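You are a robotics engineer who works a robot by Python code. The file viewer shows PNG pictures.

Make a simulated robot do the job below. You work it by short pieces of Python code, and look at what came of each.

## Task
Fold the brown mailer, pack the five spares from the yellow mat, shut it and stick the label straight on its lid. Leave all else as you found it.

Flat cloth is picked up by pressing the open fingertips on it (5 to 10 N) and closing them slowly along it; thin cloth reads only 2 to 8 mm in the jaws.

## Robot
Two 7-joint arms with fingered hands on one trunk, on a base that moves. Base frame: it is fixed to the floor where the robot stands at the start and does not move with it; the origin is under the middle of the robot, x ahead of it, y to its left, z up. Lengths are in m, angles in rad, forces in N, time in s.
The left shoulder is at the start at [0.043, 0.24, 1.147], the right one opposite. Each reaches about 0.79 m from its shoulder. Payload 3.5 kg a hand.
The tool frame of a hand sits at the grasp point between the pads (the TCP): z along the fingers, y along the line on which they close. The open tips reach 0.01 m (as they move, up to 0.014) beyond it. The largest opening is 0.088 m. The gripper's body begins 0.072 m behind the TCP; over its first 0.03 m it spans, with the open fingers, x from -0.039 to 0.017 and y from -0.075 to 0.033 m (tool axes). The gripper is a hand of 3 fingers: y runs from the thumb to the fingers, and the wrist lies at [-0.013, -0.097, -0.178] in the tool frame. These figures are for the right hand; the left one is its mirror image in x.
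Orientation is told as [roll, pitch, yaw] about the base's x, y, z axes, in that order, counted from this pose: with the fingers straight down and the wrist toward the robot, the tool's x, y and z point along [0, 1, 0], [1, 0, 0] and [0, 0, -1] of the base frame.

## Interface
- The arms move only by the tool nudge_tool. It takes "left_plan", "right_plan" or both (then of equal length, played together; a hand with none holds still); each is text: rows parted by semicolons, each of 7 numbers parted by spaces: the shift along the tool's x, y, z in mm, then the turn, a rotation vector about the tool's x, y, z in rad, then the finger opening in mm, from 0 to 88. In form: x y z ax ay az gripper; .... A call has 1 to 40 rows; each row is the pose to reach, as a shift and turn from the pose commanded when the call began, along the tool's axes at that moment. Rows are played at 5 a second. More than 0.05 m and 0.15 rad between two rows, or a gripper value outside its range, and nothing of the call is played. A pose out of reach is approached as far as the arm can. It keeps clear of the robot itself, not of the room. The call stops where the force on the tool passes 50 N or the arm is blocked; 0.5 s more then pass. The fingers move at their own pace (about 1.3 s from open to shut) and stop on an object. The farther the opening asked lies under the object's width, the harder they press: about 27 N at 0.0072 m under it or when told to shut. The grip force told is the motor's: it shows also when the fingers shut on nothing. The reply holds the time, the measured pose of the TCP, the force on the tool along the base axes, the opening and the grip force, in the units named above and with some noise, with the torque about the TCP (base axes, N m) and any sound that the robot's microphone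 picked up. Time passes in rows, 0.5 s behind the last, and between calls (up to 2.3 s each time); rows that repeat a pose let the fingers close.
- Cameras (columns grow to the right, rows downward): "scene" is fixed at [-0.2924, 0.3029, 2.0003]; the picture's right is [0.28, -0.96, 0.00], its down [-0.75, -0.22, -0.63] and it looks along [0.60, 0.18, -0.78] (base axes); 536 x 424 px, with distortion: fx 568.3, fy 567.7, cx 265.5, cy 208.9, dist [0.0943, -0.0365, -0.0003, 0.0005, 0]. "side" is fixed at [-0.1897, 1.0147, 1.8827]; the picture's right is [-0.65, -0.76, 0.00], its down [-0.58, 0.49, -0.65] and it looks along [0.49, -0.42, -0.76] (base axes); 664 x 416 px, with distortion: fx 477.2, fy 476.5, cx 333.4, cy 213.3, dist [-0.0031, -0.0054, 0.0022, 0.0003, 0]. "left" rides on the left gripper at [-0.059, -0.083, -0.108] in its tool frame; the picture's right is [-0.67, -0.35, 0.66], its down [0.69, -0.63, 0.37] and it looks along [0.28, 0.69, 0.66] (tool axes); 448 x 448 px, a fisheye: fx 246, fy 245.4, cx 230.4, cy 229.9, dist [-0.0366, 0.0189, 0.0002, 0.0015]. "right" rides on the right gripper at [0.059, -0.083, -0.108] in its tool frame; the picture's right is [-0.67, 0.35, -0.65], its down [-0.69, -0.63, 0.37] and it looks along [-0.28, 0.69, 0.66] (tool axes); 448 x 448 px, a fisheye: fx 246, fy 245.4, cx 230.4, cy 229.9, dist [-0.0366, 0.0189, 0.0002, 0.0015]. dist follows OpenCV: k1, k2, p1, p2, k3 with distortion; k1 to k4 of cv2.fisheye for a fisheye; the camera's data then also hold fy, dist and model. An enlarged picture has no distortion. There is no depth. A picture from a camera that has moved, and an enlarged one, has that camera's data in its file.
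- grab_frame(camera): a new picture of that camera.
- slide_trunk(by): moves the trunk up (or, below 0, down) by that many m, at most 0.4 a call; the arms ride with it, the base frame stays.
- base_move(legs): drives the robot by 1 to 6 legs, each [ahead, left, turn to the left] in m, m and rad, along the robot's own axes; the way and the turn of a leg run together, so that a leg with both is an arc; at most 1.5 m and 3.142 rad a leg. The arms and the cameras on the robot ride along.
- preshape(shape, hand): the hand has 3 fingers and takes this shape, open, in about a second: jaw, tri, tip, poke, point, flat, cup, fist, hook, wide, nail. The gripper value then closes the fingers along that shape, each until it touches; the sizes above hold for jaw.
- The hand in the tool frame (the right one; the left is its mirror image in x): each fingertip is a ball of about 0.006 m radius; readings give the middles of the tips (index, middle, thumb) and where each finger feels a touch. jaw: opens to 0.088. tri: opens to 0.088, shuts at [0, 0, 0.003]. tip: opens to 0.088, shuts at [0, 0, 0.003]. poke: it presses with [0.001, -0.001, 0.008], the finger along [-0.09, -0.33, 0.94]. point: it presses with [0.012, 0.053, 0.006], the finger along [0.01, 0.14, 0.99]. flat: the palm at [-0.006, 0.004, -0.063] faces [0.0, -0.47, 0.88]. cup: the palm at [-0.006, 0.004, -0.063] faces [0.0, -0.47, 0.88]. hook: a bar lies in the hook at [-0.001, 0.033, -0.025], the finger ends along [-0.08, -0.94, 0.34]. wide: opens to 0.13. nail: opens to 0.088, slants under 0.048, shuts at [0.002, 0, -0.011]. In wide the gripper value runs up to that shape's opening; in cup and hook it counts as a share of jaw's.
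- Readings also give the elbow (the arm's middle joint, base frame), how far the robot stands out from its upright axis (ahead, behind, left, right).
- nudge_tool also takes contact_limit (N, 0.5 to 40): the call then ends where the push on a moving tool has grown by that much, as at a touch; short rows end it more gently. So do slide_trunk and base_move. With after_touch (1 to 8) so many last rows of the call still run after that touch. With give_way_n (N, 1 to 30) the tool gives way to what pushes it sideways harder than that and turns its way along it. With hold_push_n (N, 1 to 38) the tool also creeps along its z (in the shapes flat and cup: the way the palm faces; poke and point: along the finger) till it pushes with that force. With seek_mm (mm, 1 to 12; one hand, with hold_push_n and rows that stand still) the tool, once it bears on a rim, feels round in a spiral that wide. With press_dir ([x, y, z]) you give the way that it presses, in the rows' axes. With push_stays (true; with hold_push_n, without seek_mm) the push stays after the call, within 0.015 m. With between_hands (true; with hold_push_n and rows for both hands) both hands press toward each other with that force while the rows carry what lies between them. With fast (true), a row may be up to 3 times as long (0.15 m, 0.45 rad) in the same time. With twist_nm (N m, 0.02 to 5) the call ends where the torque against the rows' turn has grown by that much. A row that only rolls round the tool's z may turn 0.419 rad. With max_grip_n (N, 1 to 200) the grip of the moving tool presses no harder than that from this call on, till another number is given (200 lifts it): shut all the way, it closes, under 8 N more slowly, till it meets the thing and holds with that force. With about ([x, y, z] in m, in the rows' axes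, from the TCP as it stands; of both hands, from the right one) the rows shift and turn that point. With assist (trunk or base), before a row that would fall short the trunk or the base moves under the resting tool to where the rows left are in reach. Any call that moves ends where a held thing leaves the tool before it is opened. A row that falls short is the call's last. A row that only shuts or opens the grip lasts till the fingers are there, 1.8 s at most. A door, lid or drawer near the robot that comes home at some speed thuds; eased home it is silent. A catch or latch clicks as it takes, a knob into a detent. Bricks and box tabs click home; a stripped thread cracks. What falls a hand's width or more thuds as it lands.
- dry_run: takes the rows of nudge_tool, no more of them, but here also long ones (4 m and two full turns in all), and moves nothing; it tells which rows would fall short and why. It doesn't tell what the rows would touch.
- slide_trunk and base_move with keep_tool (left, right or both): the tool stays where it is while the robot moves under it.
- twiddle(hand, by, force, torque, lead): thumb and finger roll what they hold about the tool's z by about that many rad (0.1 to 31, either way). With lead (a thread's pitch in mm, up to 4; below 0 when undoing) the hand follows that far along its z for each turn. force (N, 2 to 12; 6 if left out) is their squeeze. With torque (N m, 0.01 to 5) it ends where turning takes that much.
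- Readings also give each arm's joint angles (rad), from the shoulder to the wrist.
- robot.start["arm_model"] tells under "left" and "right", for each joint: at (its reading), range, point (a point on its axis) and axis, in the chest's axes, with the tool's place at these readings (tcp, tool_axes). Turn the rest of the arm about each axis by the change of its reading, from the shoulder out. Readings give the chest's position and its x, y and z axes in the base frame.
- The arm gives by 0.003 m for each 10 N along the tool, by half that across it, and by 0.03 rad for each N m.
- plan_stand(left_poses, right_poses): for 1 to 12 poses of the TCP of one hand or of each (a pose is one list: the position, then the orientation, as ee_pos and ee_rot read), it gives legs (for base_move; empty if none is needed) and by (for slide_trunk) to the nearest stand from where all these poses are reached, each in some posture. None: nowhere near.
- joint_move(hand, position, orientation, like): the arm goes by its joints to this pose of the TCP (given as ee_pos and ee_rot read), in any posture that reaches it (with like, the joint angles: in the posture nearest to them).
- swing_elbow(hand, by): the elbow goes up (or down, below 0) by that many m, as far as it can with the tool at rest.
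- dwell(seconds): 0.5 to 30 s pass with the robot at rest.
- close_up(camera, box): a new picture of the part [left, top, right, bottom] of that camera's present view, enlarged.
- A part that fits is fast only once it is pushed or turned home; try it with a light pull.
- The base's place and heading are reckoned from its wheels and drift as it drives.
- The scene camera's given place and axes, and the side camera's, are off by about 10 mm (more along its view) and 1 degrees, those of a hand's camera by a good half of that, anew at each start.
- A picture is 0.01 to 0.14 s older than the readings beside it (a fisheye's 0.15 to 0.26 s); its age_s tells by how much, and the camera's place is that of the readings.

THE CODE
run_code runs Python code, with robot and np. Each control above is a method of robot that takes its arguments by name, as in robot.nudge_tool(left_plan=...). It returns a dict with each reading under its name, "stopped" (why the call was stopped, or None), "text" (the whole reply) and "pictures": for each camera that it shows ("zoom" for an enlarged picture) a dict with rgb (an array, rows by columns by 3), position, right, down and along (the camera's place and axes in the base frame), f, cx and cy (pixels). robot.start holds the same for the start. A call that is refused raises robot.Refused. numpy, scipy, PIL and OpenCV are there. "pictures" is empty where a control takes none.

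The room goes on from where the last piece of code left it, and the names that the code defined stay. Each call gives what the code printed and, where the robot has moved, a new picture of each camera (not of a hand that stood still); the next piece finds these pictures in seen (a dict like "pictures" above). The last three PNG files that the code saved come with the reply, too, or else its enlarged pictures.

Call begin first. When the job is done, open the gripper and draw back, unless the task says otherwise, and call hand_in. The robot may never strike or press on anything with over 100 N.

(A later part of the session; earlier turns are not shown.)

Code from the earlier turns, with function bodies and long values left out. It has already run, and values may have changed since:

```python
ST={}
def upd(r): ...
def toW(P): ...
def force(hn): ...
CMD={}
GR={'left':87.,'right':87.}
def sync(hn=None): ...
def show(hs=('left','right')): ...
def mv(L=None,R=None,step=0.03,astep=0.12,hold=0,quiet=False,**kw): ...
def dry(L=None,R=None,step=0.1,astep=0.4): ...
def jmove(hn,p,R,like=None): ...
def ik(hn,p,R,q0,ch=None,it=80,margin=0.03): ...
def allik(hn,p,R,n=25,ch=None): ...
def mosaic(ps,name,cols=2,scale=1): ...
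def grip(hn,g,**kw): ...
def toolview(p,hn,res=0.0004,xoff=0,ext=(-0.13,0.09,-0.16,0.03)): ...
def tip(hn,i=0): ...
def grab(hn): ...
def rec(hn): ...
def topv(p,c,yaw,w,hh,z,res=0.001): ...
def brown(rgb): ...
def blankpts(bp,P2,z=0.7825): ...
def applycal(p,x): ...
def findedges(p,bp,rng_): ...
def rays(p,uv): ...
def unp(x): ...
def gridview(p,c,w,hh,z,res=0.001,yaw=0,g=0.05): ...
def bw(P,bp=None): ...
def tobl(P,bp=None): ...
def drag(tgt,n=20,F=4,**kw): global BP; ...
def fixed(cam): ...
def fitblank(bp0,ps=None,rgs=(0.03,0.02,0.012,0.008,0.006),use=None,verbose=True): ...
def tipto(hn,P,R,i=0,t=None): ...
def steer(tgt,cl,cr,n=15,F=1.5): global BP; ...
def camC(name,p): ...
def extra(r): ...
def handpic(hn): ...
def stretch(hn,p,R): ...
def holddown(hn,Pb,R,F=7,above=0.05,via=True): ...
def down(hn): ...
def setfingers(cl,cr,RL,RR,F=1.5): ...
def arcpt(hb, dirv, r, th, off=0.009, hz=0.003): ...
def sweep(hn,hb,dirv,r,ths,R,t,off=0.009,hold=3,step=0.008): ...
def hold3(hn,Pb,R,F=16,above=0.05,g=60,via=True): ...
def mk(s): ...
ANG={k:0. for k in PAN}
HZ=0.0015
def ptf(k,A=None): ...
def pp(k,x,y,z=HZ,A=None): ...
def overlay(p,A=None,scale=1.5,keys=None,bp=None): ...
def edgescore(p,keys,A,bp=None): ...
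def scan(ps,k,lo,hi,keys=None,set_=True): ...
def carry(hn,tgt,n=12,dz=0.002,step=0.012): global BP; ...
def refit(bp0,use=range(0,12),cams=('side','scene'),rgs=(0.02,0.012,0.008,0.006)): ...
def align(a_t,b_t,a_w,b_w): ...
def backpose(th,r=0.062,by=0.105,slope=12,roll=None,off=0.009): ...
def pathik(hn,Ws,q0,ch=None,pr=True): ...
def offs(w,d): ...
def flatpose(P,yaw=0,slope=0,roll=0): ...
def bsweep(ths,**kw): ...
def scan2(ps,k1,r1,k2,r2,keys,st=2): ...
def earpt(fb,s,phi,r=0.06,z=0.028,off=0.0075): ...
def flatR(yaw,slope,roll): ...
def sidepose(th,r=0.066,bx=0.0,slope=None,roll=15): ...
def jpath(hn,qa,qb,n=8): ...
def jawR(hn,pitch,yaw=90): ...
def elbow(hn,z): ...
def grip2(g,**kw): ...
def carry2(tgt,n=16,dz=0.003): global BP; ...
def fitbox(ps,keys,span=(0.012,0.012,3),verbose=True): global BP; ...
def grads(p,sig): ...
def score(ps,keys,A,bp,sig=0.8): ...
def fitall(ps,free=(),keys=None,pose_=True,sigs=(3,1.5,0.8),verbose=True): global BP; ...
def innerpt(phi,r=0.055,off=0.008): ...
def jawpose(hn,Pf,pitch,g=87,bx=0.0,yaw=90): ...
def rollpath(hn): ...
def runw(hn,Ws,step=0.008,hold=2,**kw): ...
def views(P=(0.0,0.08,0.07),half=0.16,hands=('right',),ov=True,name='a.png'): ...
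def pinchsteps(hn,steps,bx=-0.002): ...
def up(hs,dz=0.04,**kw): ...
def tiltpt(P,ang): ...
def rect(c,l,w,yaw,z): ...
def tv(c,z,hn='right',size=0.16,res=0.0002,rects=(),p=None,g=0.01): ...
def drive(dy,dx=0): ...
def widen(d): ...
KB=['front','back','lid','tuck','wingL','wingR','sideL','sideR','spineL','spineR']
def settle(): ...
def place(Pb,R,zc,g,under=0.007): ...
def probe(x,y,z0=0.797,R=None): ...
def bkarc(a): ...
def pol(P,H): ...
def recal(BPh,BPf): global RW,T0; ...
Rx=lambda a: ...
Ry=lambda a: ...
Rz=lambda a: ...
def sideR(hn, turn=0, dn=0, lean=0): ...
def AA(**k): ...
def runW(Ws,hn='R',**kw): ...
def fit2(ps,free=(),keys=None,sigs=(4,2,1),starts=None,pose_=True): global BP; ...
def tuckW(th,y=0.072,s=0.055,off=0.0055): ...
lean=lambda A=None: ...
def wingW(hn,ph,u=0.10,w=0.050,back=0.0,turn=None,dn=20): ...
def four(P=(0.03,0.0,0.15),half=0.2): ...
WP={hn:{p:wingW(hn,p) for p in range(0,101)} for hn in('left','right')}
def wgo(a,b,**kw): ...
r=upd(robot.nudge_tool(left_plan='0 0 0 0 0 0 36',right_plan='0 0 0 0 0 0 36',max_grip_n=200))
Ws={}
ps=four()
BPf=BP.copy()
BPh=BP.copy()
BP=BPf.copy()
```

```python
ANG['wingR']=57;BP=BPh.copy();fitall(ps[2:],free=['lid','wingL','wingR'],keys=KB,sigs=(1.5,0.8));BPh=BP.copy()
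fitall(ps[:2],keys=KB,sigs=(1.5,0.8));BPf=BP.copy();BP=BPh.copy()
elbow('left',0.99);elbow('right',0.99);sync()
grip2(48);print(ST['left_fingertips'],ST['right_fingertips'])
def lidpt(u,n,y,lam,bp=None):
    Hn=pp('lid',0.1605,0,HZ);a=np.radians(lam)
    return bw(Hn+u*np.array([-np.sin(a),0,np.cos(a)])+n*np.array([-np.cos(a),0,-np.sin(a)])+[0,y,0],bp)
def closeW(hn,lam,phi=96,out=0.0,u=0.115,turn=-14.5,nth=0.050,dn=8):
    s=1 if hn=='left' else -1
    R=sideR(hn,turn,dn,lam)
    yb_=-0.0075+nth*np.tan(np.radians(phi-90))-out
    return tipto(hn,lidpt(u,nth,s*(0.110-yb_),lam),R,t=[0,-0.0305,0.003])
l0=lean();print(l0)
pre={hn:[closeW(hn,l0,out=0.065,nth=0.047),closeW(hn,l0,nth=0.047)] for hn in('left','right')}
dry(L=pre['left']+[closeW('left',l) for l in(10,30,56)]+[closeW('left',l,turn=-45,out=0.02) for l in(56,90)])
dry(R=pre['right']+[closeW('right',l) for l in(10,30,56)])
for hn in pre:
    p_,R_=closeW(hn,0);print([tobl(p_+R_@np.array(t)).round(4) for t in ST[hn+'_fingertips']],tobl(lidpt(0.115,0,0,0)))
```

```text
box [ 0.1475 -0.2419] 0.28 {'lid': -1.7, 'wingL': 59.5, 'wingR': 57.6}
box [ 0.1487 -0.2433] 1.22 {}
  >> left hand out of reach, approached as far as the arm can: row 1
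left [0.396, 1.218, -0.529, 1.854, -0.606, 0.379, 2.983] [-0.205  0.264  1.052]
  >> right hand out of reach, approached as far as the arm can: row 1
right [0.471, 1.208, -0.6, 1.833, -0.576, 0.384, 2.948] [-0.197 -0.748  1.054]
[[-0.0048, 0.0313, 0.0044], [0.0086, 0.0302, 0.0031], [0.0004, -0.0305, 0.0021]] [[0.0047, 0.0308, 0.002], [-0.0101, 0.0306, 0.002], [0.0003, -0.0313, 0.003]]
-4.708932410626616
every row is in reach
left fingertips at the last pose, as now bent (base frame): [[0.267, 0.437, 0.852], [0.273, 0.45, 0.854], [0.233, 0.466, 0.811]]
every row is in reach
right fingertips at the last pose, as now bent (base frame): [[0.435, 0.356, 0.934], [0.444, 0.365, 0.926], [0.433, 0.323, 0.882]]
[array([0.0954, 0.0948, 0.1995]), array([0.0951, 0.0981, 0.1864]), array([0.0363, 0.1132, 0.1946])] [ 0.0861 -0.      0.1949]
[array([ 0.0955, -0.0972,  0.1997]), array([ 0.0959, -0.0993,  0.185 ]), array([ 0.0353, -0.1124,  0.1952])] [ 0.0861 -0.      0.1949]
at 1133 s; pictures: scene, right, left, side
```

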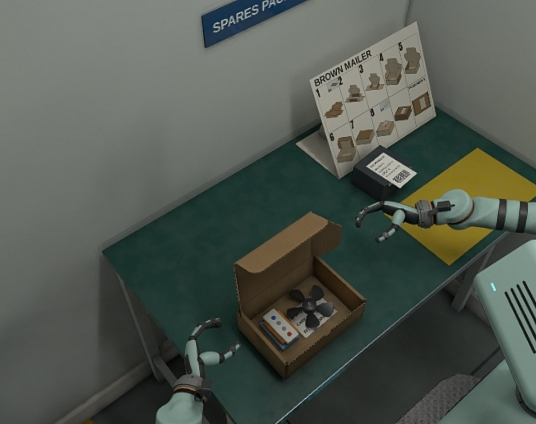

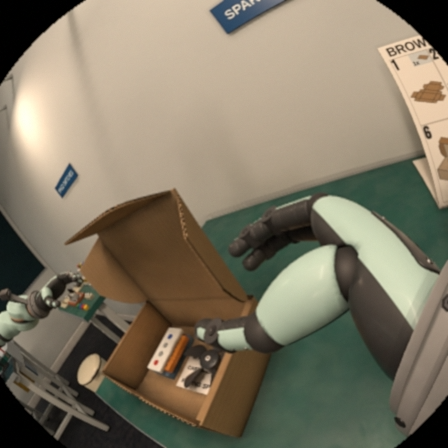

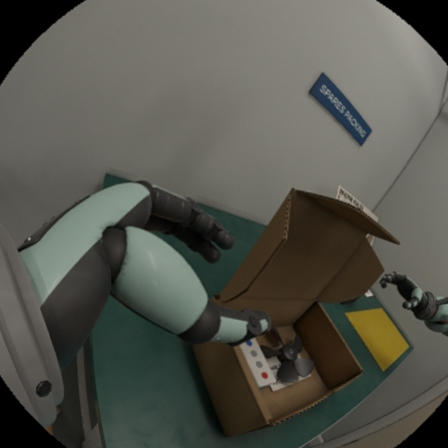

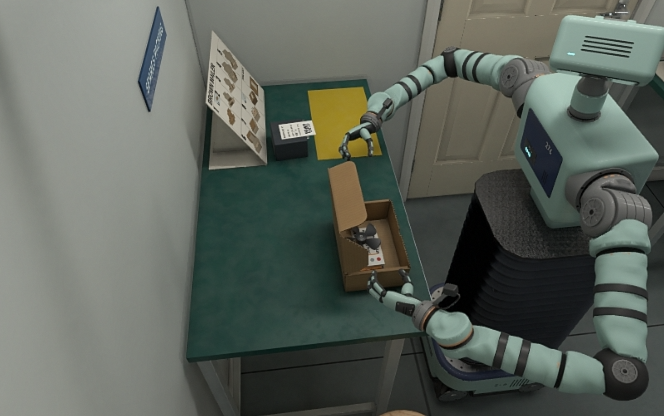

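```python
tg={}
for hn in('left','right'):
    p_,R_=CMD[hn];q0=np.array(ST[hn+'_joint angles'])
    res=ik(hn,p_,R_,np.array([0.5,0.7,-0.2,1.8,1.75,-1.0,0.9]));print(res)
    q=res[0] if isinstance(res,tuple) else res
    tg[hn]=q;print(jpath(hn,q0,q))
```

```text
(array([ 0.2449,  0.7172,  0.0022,  1.8273,  1.9855, -0.9257,  0.7476]), 2.2784825137295276e-05)
0.00 tcp [ 0.147 -0.041  0.978] tip [ 0.232 -0.025  0.981] wrist [0.048 0.134 1.004] elbow [-0.203  0.265  1.055]
0.14 tcp [ 0.182 -0.027  1.008] tip [0.262 0.004 1.02 ] wrist [0.052 0.128 1.005] elbow [-0.203  0.257  1.036]
0.29 tcp [ 0.211 -0.005  1.016] tip [0.283 0.04  1.029] wrist [0.055 0.124 1.007] elbow [-0.204  0.248  1.018]
0.43 tcp [0.227 0.013 1.005] tip [0.294 0.067 1.014] wrist [0.056 0.122 1.007] elbow [-0.207  0.238  1.   ]
0.57 tcp [0.228 0.018 0.983] tip [0.295 0.072 0.986] wrist [0.057 0.123 1.008] elbow [-0.21   0.227  0.983]
0.71 tcp [0.214 0.006 0.963] tip [0.285 0.054 0.962] wrist [0.056 0.126 1.007] elbow [-0.214  0.215  0.966]
0.86 tcp [ 0.186 -0.017  0.959] tip [0.265 0.018 0.956] wrist [0.054 0.131 1.004] elbow [-0.219  0.202  0.951]
1.00 tcp [ 0.15  -0.038  0.976] tip [ 0.235 -0.022  0.979] wrist [0.051 0.137 1.001] elbow [-0.225  0.188  0.936]
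None
(array([ 0.2876,  0.6984, -0.0384,  1.8152,  1.9618, -0.9356,  0.7616]), 1.6359752864301104e-05)
0.00 tcp [ 0.149 -0.442  0.975] tip [ 0.234 -0.456  0.978] wrist [ 0.053 -0.619  1.   ] elbow [-0.196 -0.752  1.053]
0.14 tcp [ 0.185 -0.453  1.005] tip [ 0.265 -0.483  1.017] wrist [ 0.057 -0.611  1.002] elbow [-0.196 -0.743  1.034]
0.29 tcp [ 0.214 -0.473  1.013] tip [ 0.287 -0.517  1.026] wrist [ 0.06  -0.606  1.004] elbow [-0.197 -0.734  1.016]
0.43 tcp [ 0.23  -0.49   1.002] tip [ 0.298 -0.542  1.012] wrist [ 0.062 -0.603  1.005] elbow [-0.199 -0.723  0.997]
0.57 tcp [ 0.231 -0.493  0.98 ] tip [ 0.299 -0.546  0.985] wrist [ 0.062 -0.603  1.006] elbow [-0.202 -0.712  0.98 ]
0.71 tcp [ 0.216 -0.481  0.962] tip [ 0.289 -0.528  0.961] wrist [ 0.062 -0.605  1.005] elbow [-0.207 -0.7    0.963]
0.86 tcp [ 0.188 -0.46   0.958] tip [ 0.268 -0.492  0.955] wrist [ 0.059 -0.61   1.003] elbow [-0.212 -0.687  0.948]
1.00 tcp [ 0.151 -0.439  0.974] tip [ 0.236 -0.454  0.977] wrist [ 0.055 -0.617  1.   ] elbow [-0.218 -0.673  0.933]
None
at 1133 s; pictures: none, as the robot has not moved
```

```python
for hn in('left','right'):
    p_,R_=CMD[hn];jmove(hn,p_,R_,like=[float(x) for x in tg[hn]]);print(ST[hn+'_joint angles'])
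sync()
dry(L=pre['left']+[closeW('left',l) for l in(10,30,56)]+[closeW('left',l,turn=-45,out=0.02) for l in(56,90)])
dry(R=pre['right']+[closeW('right',l) for l in(10,30,56)])
mv(L=pre['left'][0],R=pre['right'][0],hold=3);settle()
ps=four();fitall(ps[2:],free=['lid','wingL','wingR'],keys=KB,sigs=(1.5,0.8))
mosaic([overlay(p,keys=KB) for p in ps],'a.png',2)
print(ST['left_joint angles'],ST['right_joint angles'])
```

```text
left p [ 0.1502 -0.0377  0.976 ] rpy [-77.9   0.6   0.9] F [-0.1  0.7 -0.5] w 0.0473 gf 0.0 jaw
[0.319, 1.105, -0.363, 1.854, 2.381, -0.476, 0.365]
[0.319, 1.105, -0.363, 1.854, 2.381, -0.476, 0.365]
right p [ 0.151  -0.4388  0.9739] rpy [77.6 -0.1  0.3] F [ 0.2 -0.3  0.4] w 0.0469 gf 0.1 jaw
[0.325, 0.965, -0.278, 1.824, 2.192, -0.616, 0.529]
[0.325, 0.965, -0.278, 1.824, 2.192, -0.616, 0.529]
every row is in reach
left fingertips at the last pose, as now bent (base frame): [[0.27, 0.439, 0.851], [0.276, 0.451, 0.853], [0.235, 0.468, 0.81]]
every row is in reach
right fingertips at the last pose, as now bent (base frame): [[0.435, 0.356, 0.934], [0.444, 0.365, 0.926], [0.432, 0.323, 0.882]]
left p [ 0.2259 -0.0714  0.9756] rpy [-83.1   4.4 -14.2] F [-1.3  0.5  0. ] w 0.0473 gf 0.0 jaw
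right p [ 0.2265 -0.415   0.9766] rpy [83.1  4.4 14.8] F [ 0.3 -0.1  0. ] w 0.0469 gf 0.0 jaw
box [ 0.1497 -0.2416] 0.68 {'lid': -1.7, 'wingL': 60.8, 'wingR': 57.6}
[0.703, 0.801, -0.405, 1.288, 2.564, -1.079, 0.456] [0.721, 0.756, -0.372, 1.251, 2.532, -1.143, 0.49]
at 1142 s; pictures: scene, right, left, side, a.png
```

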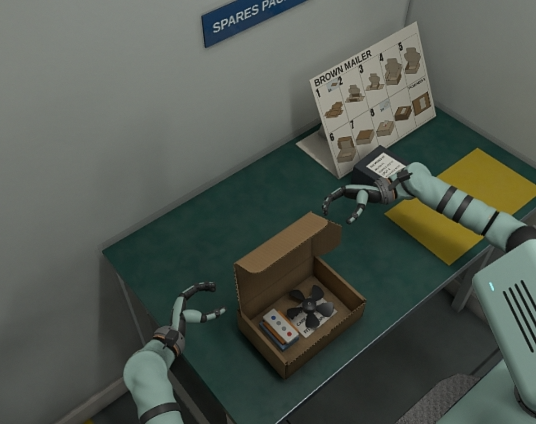

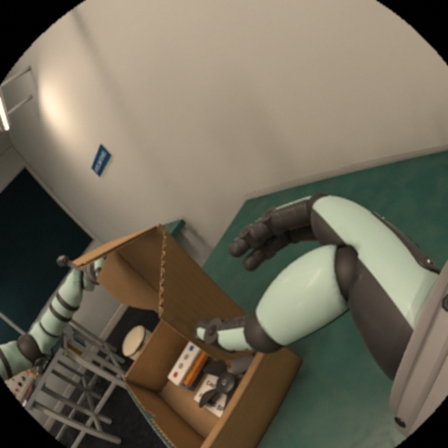

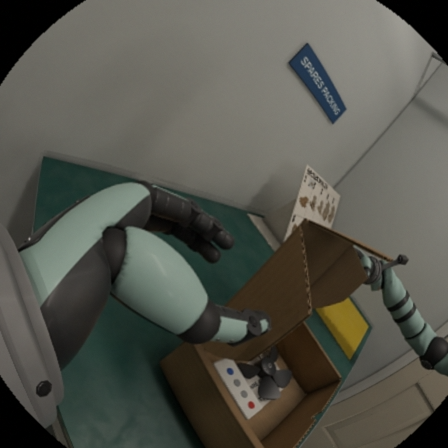

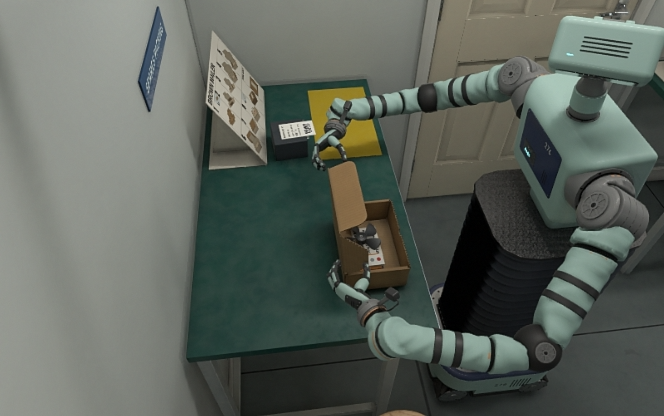

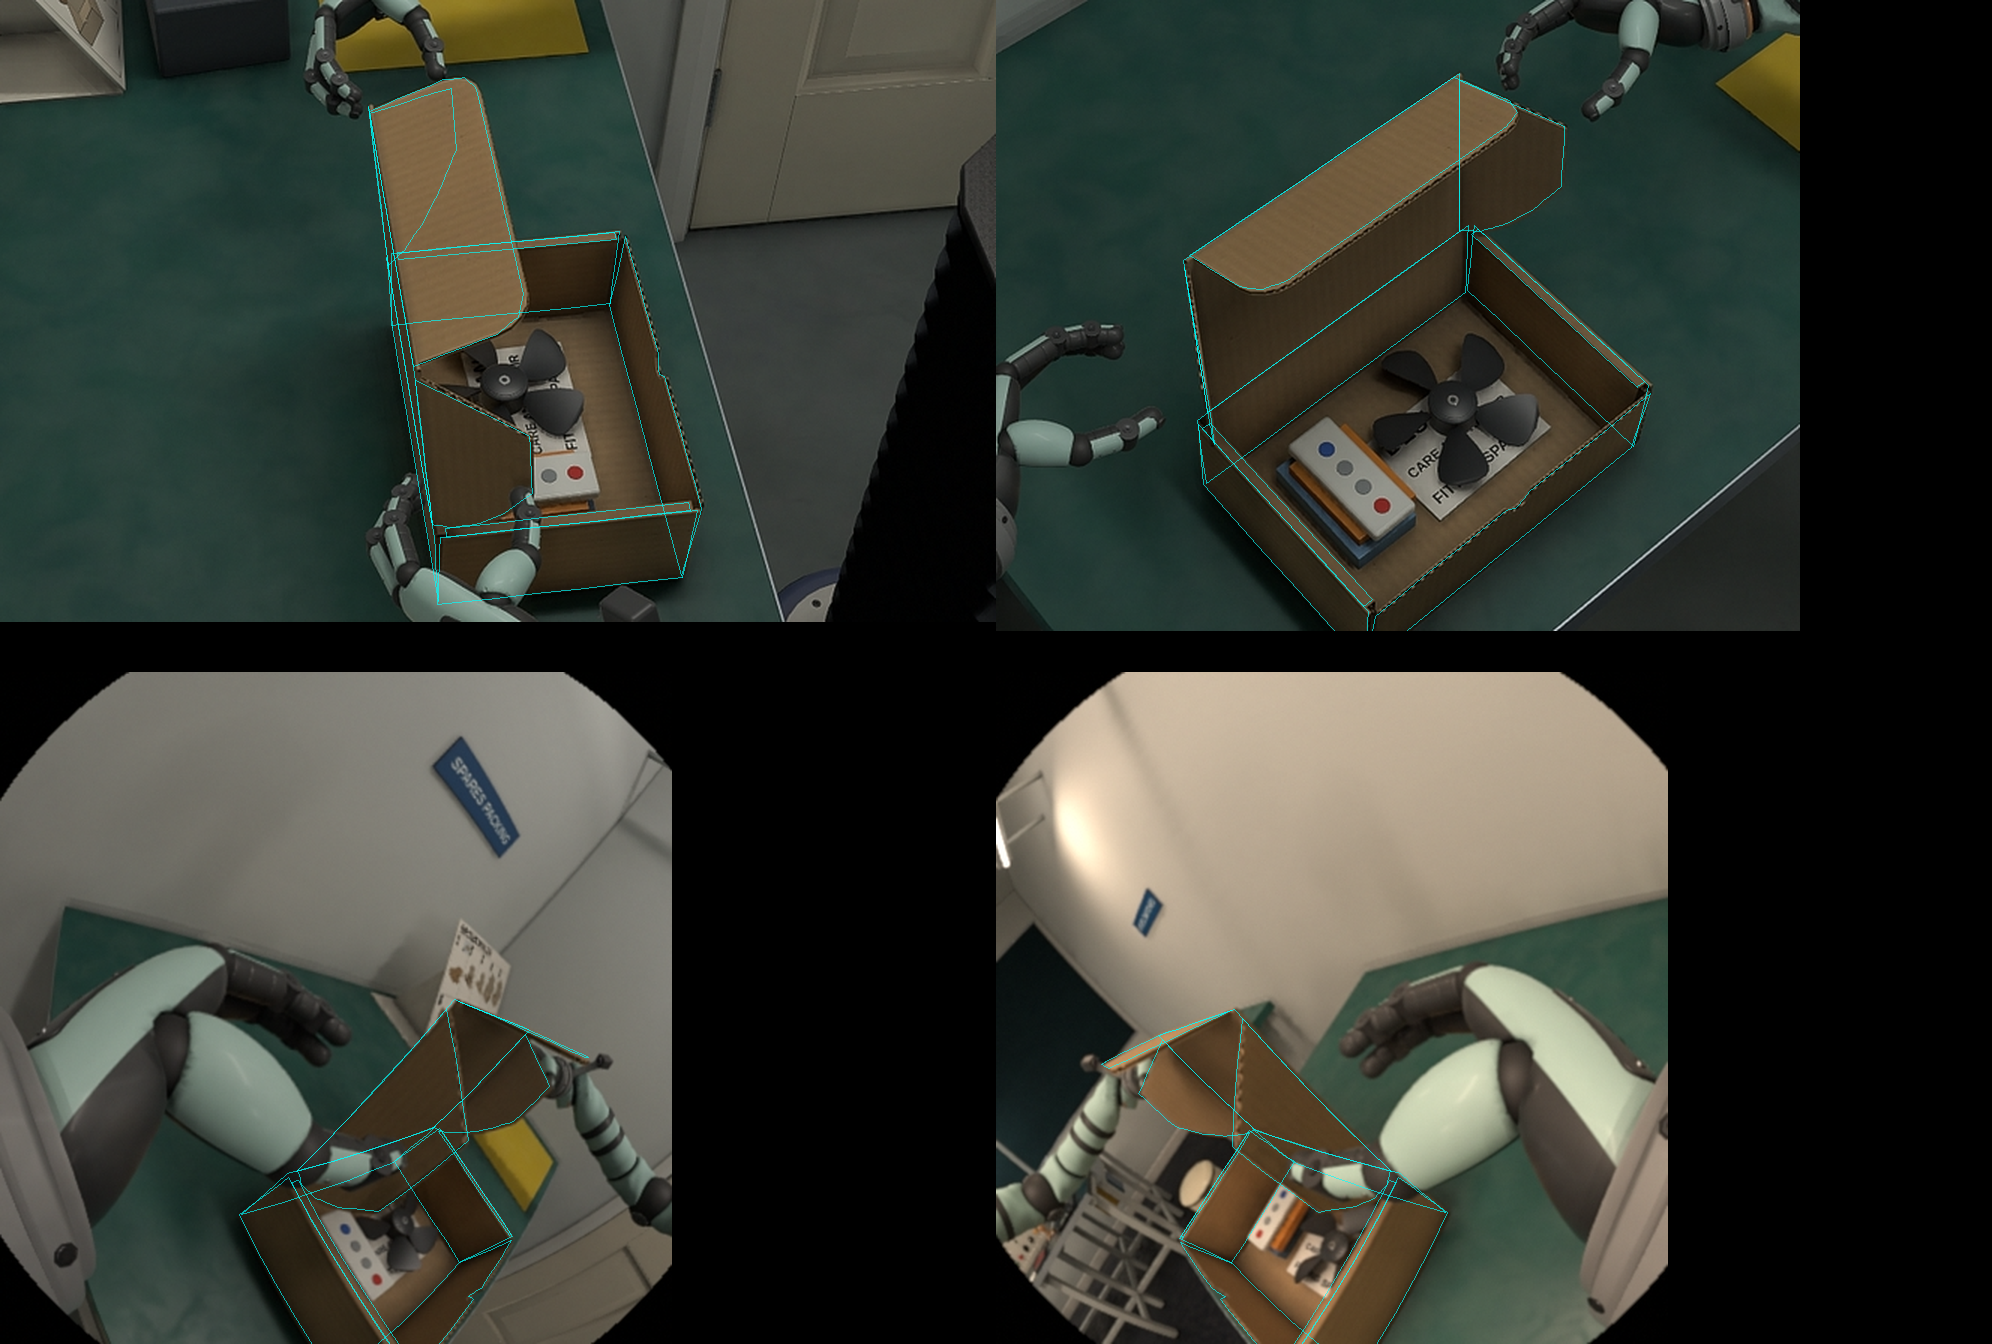

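```python
l0=lean()
mv(L=closeW('left',l0,out=0.04,nth=0.047),R=closeW('right',l0,out=0.04,nth=0.047),step=0.015,quiet=True)
r=mv(L=[closeW('left',l0,nth=0.047),closeW('left',l0+5)],R=[closeW('right',l0,nth=0.047),closeW('right',l0+5)],step=0.004,hold=3,contact_limit=12)
ps=four();ANG['wingL']=ANG['wingR']=94;ANG['lid']+=5;fit2(ps,['lid','wingL','wingR'])
mosaic([overlay(p,keys=KB) for p in ps],'a.png',2)
```

```text
>> left_touch: [-, -, [-0.0014, -0.0318, 0.009]] | right_touch: [-, -, [0.0027, -0.0315, 0.0085]]
left p [ 0.216  -0.1315  0.9751] rpy [-81.9  -0.2 -13.7] F [ 0.6  2.5 -0.4] w 0.0488 gf 0.1 jaw
right p [ 0.2168 -0.3506  0.9755] rpy [81.9 -0.2 15.4] F [ 0.5 -1.1  0.3] w 0.0477 gf 0.0 jaw
box [ 0.1506 -0.2426] 0.98 {'lid': 4.0, 'wingL': 91.2, 'wingR': 95.0} score 36576.38
at 1147 s; pictures: scene, right, left, side, a.png
```

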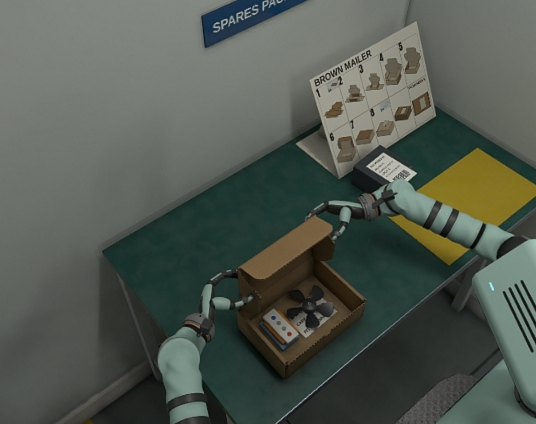

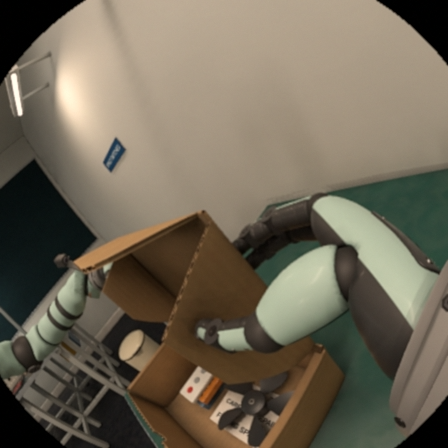

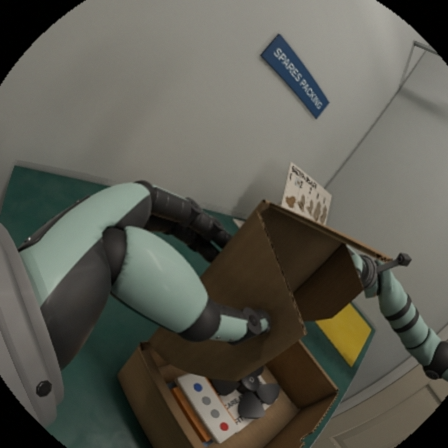

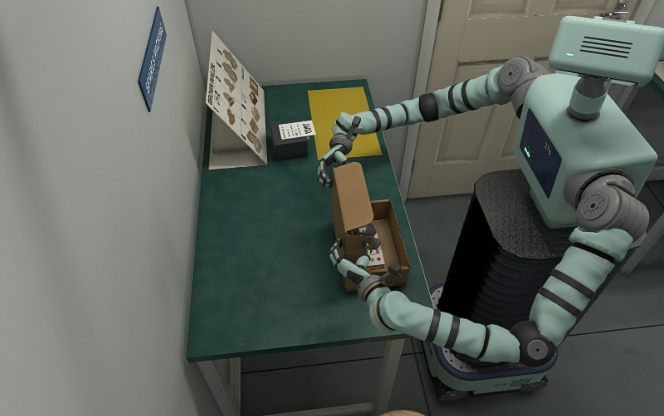

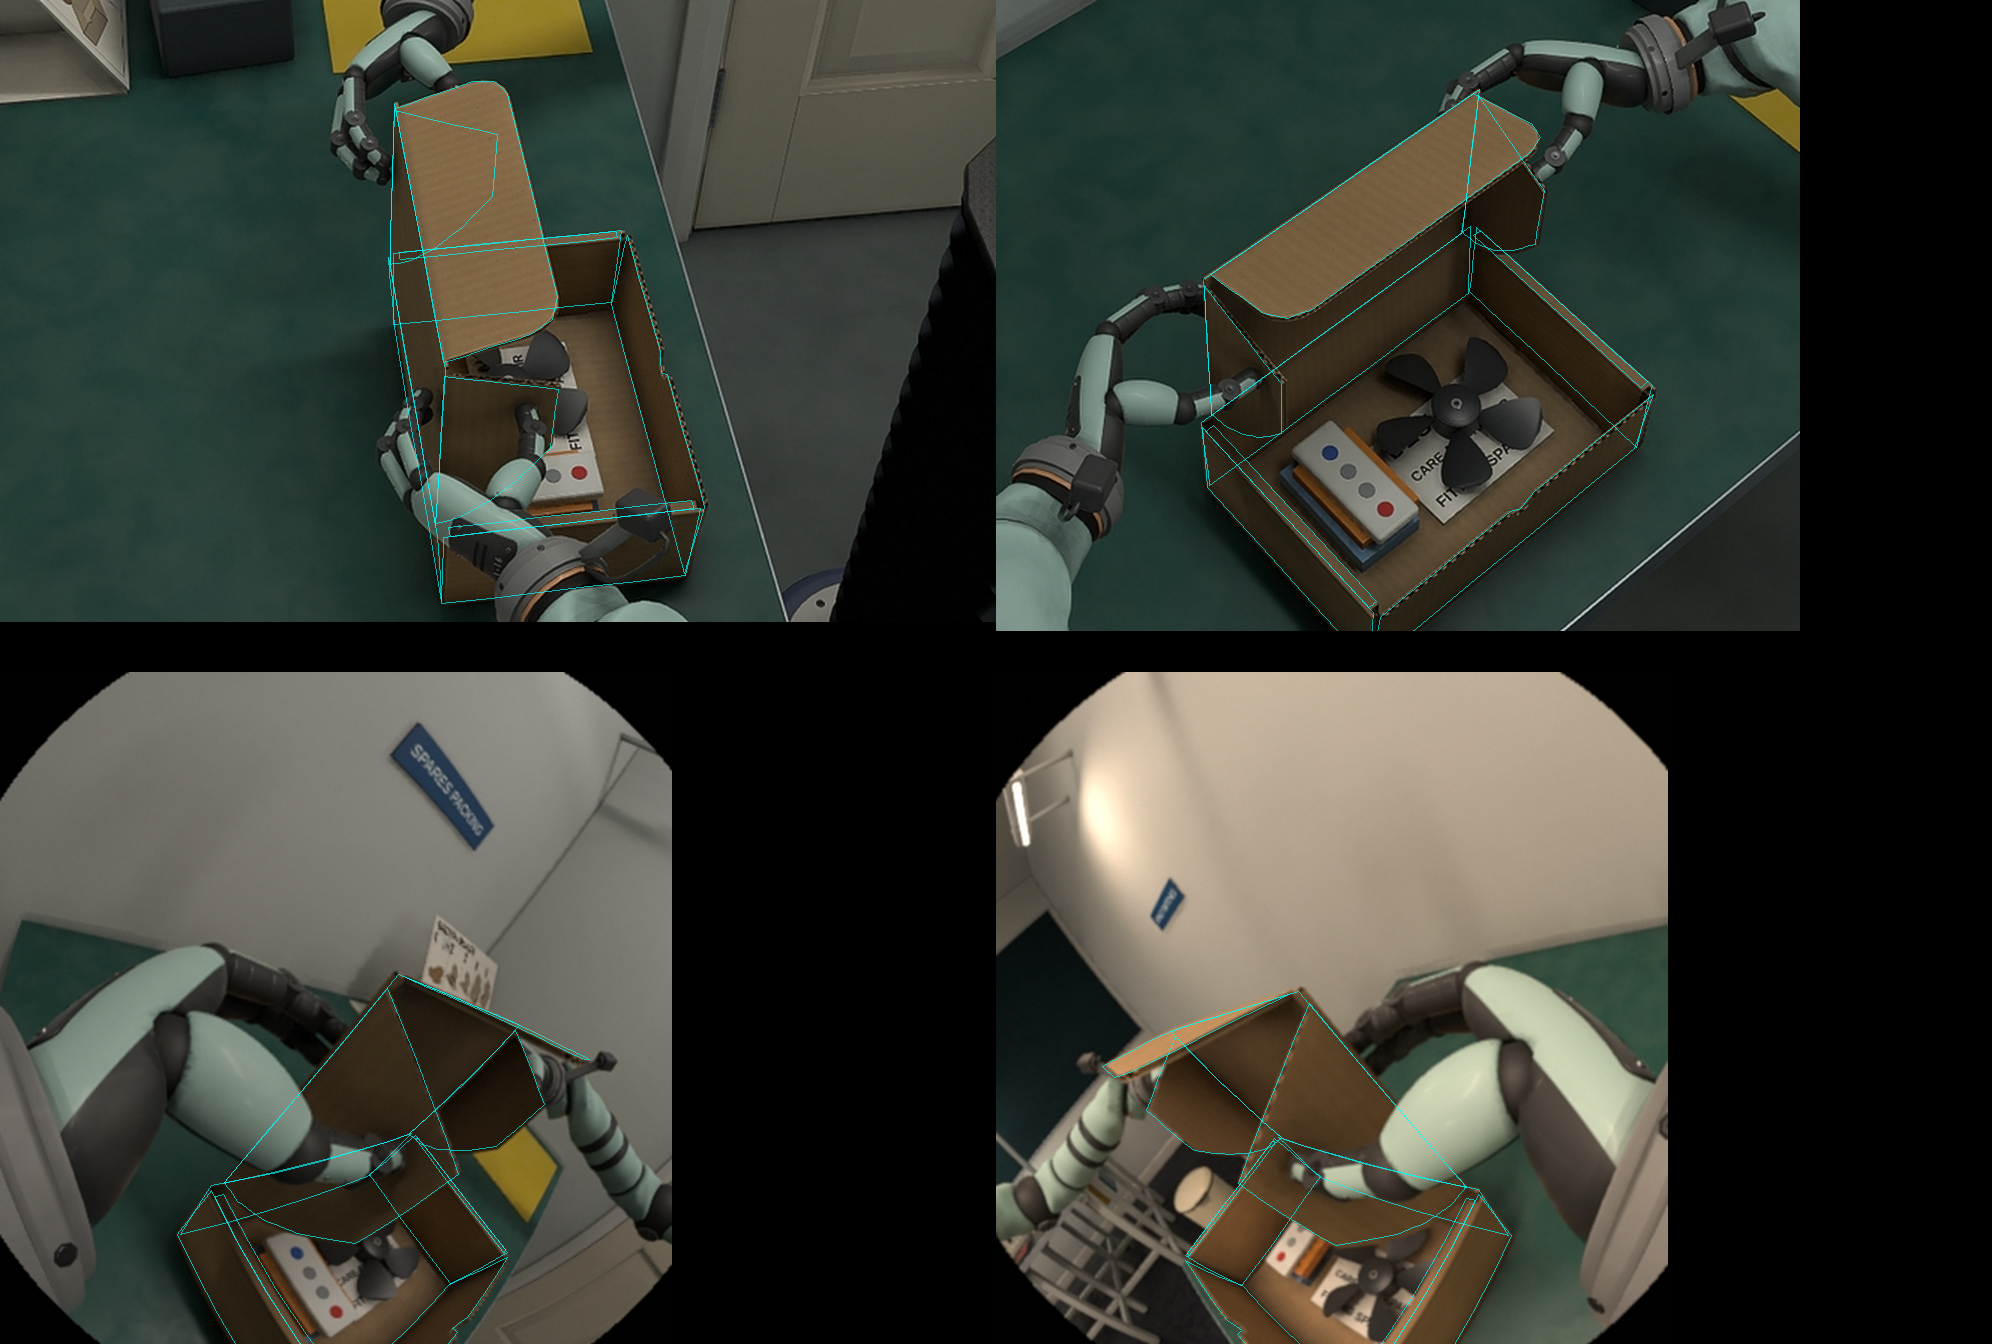

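```python
def lgo(a,b,**kw):
    ls=np.linspace(a,b,int(abs(b-a)/2)+2)[1:]
    return mv(L=[closeW('left',l) for l in ls],R=[closeW('right',l) for l in ls],step=0.006,hold=3,**kw)
r=lgo(1,32,contact_limit=10);print(force('left'),force('right'))
ps=four((0.0,0,0.12),0.18);ANG['lid']=32+90-ANG['back']-1;fit2(ps,['lid','wingL','wingR']);fitall(ps,free=['back','lid','wingL','wingR','tuck'],keys=KB,sigs=(1.5,0.8))
mosaic([overlay(p,keys=KB) for p in ps],'a.png',2)
```

```text
>> left_touch: [-, -, [-0.0034, -0.0329, 0.0089]] | right_touch: [[0.0053, 0.0163, 0.0063], [-0.0093, 0.017, 0.0046], [0.0021, -0.0237, 0.0086]]
left p [ 0.1578 -0.1337  0.9466] rpy [-73.2 -30.3 -15.9] F [-0.   0.7 -0.8] w 0.047 gf 0.1 jaw
right p [ 0.1595 -0.3523  0.9488] rpy [ 73.4 -30.8  17.7] F [ 1.4 -1.8  2. ] w 0.0312 gf 0.9 jaw
[-0.009   0.7211 -0.8   ] [ 1.3821 -1.8411  2.    ]
box [ 0.1434 -0.2439] -0.91 {'lid': 33.8, 'wingL': 102.1, 'wingR': 97.0} score 30663.05
box [ 0.1431 -0.2436] -0.49 {'back': 87.0, 'lid': 33.8, 'wingL': 94.2, 'wingR': 95.9, 'tuck': 69.1}
at 1151 s; pictures: scene, right, left, side, a.png
```

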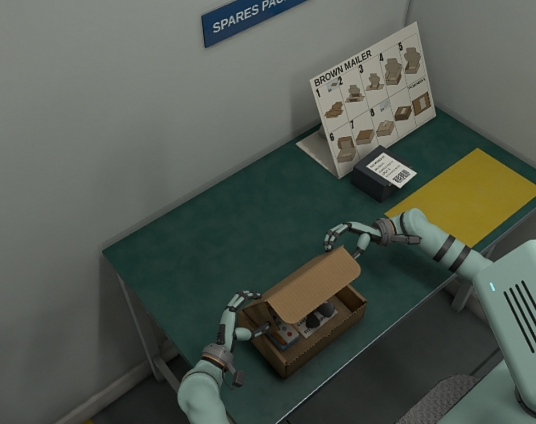

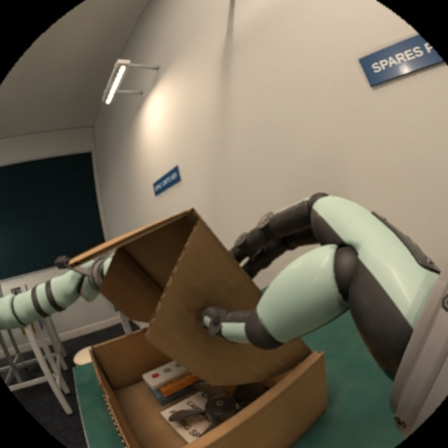

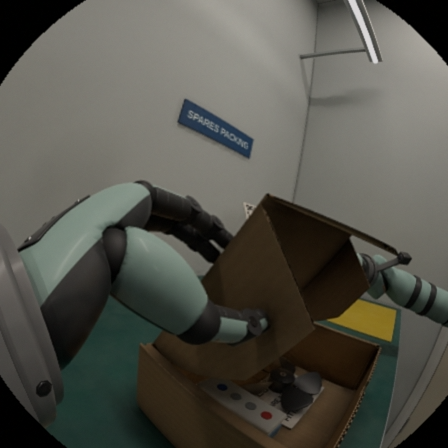

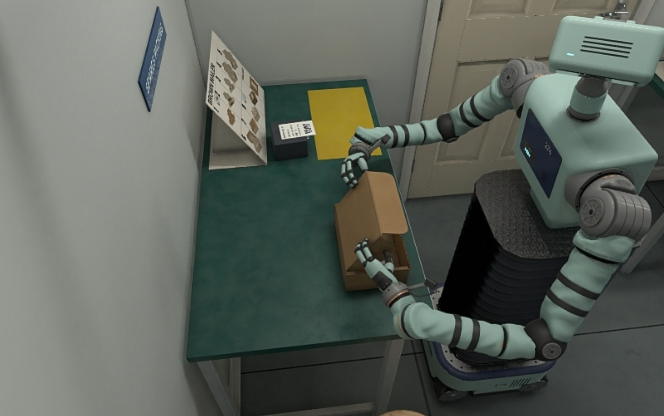

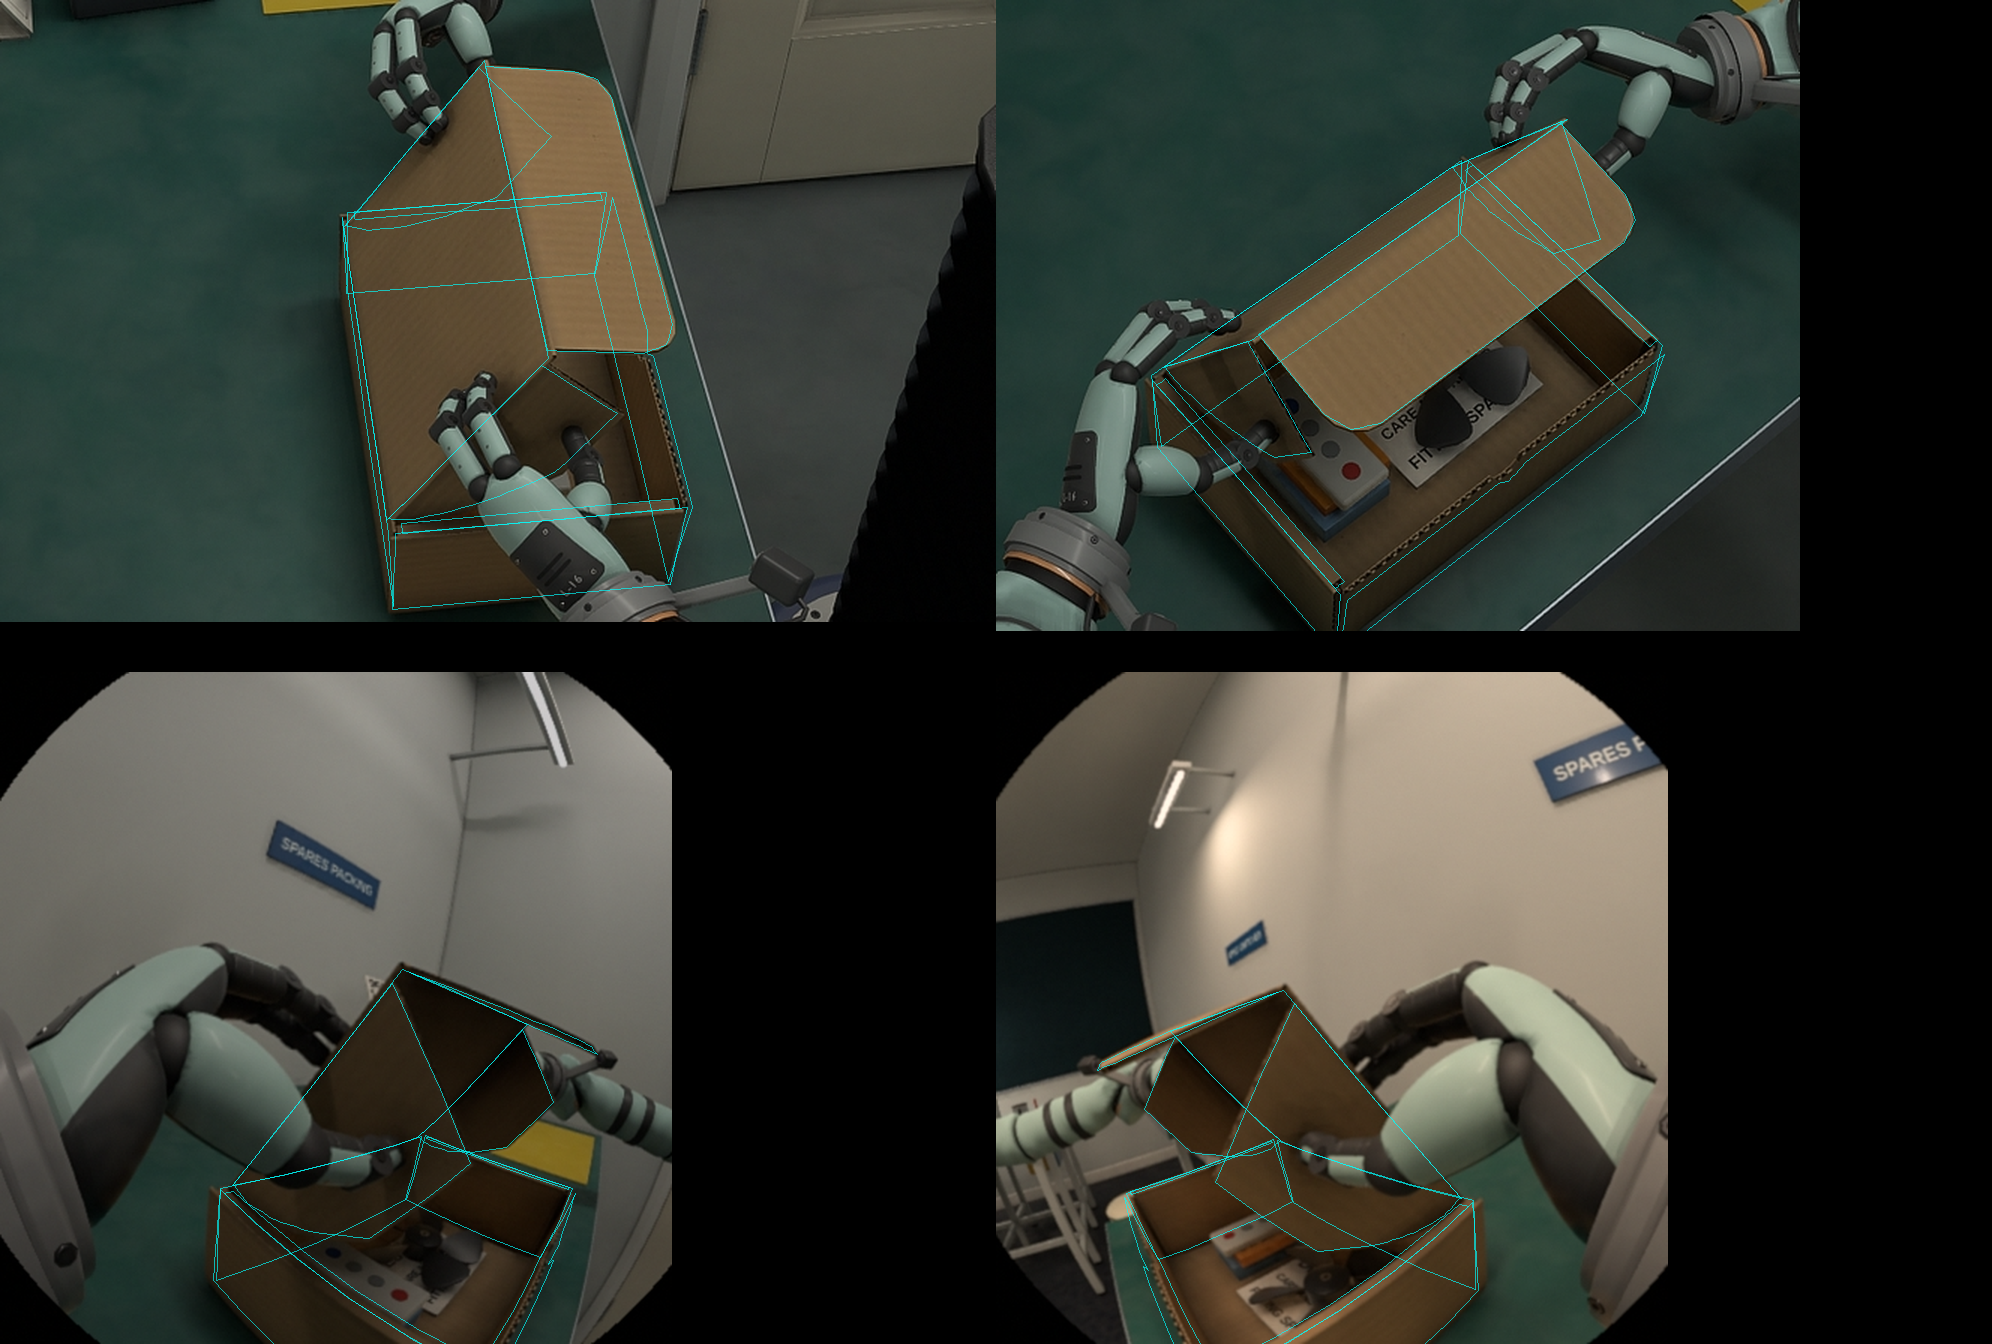

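```python
print(GR,ST['right_fingertips'],ST['left_fingertips'],r['text'][-700:])
BP=np.array([0.148,-0.243,0.005]);ANG['back']=90;ANG['lid']=30.8
fit2(ps,['back','front','lid'],sigs=(2,1));fitall(ps,free=['back','front','lid','wingL','wingR','tuck'],keys=KB,sigs=(1.5,0.8))
mosaic([overlay(p,keys=KB) for p in ps],'a.png',2)
def inlid(P):
    Rt,tt=ptf('lid');q=Rt.T@(tobl(P)-tt);return np.array([q[0]-0.1605,q[2]-HZ,q[1]]).round(4)
for hn in('left','right'): print(hn,[inlid(tip(hn,i)) for i in range(3)])
```

```text
{'left': 48, 'right': 48} [[0.0046, 0.021, 0.0037], [-0.0096, 0.0201, 0.0035], [-0.0001, -0.0232, 0.002]] [[-0.0057, 0.0297, 0.0037], [0.0086, 0.0302, 0.0031], [0.0003, -0.0302, 0.0016]] hape: jaw
right_fingertips: [[0.0046, 0.021, 0.0037], [-0.0096, 0.0201, 0.0035], [-0.0001, -0.0232, 0.002]]
right_touch: [[0.0053, 0.0163, 0.0063], [-0.0093, 0.017, 0.0046], [0.0021, -0.0237, 0.0086]]
right_joint angles: [0.452, 0.473, -0.164, 1.506, 2.4, -1.096, -0.168]
right_elbow: [0.4795, -0.0488, 0.9116]
left joints allow a turn about the tool's z of: [1.047, -2.793]
right joints allow a turn about the tool's z of: [2.793, -1.047]
trunk travel left (down, up): [-0.238, 0.216]
robot x, y, heading: [0.0814, 0.0085, 0.968]
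stands out: [0.565, 0.26, 0.443, 0.429]
chest position: [0.0865, 0.0177, 1.1602]
chest axes: [[0.5663, 0.8142, -0.1281], [-0.8209, 0.571, 0.0], [0.0731, 0.1052, 0.9918]]
box [ 0.1477 -0.2433] -0.23 {'back': 90.7, 'front': 87.7, 'lid': 30.2} score 35117.32
box [ 0.1477 -0.2437] -0.12 {'back': 90.7, 'front': 87.4, 'lid': 30.2, 'wingL': 93.3, 'wingR': 95.5, 'tuck': 69.1}
left [array([ 0.1162, -0.011 ,  0.0986]), array([ 0.1022, -0.0123,  0.1011]), array([0.11  , 0.0464, 0.1156])]
right [array([ 0.1161, -0.0053, -0.099 ]), array([ 0.102 , -0.0052, -0.1011]), array([ 0.1109,  0.0366, -0.1128])]
at 1151 s; pictures: a.png
```

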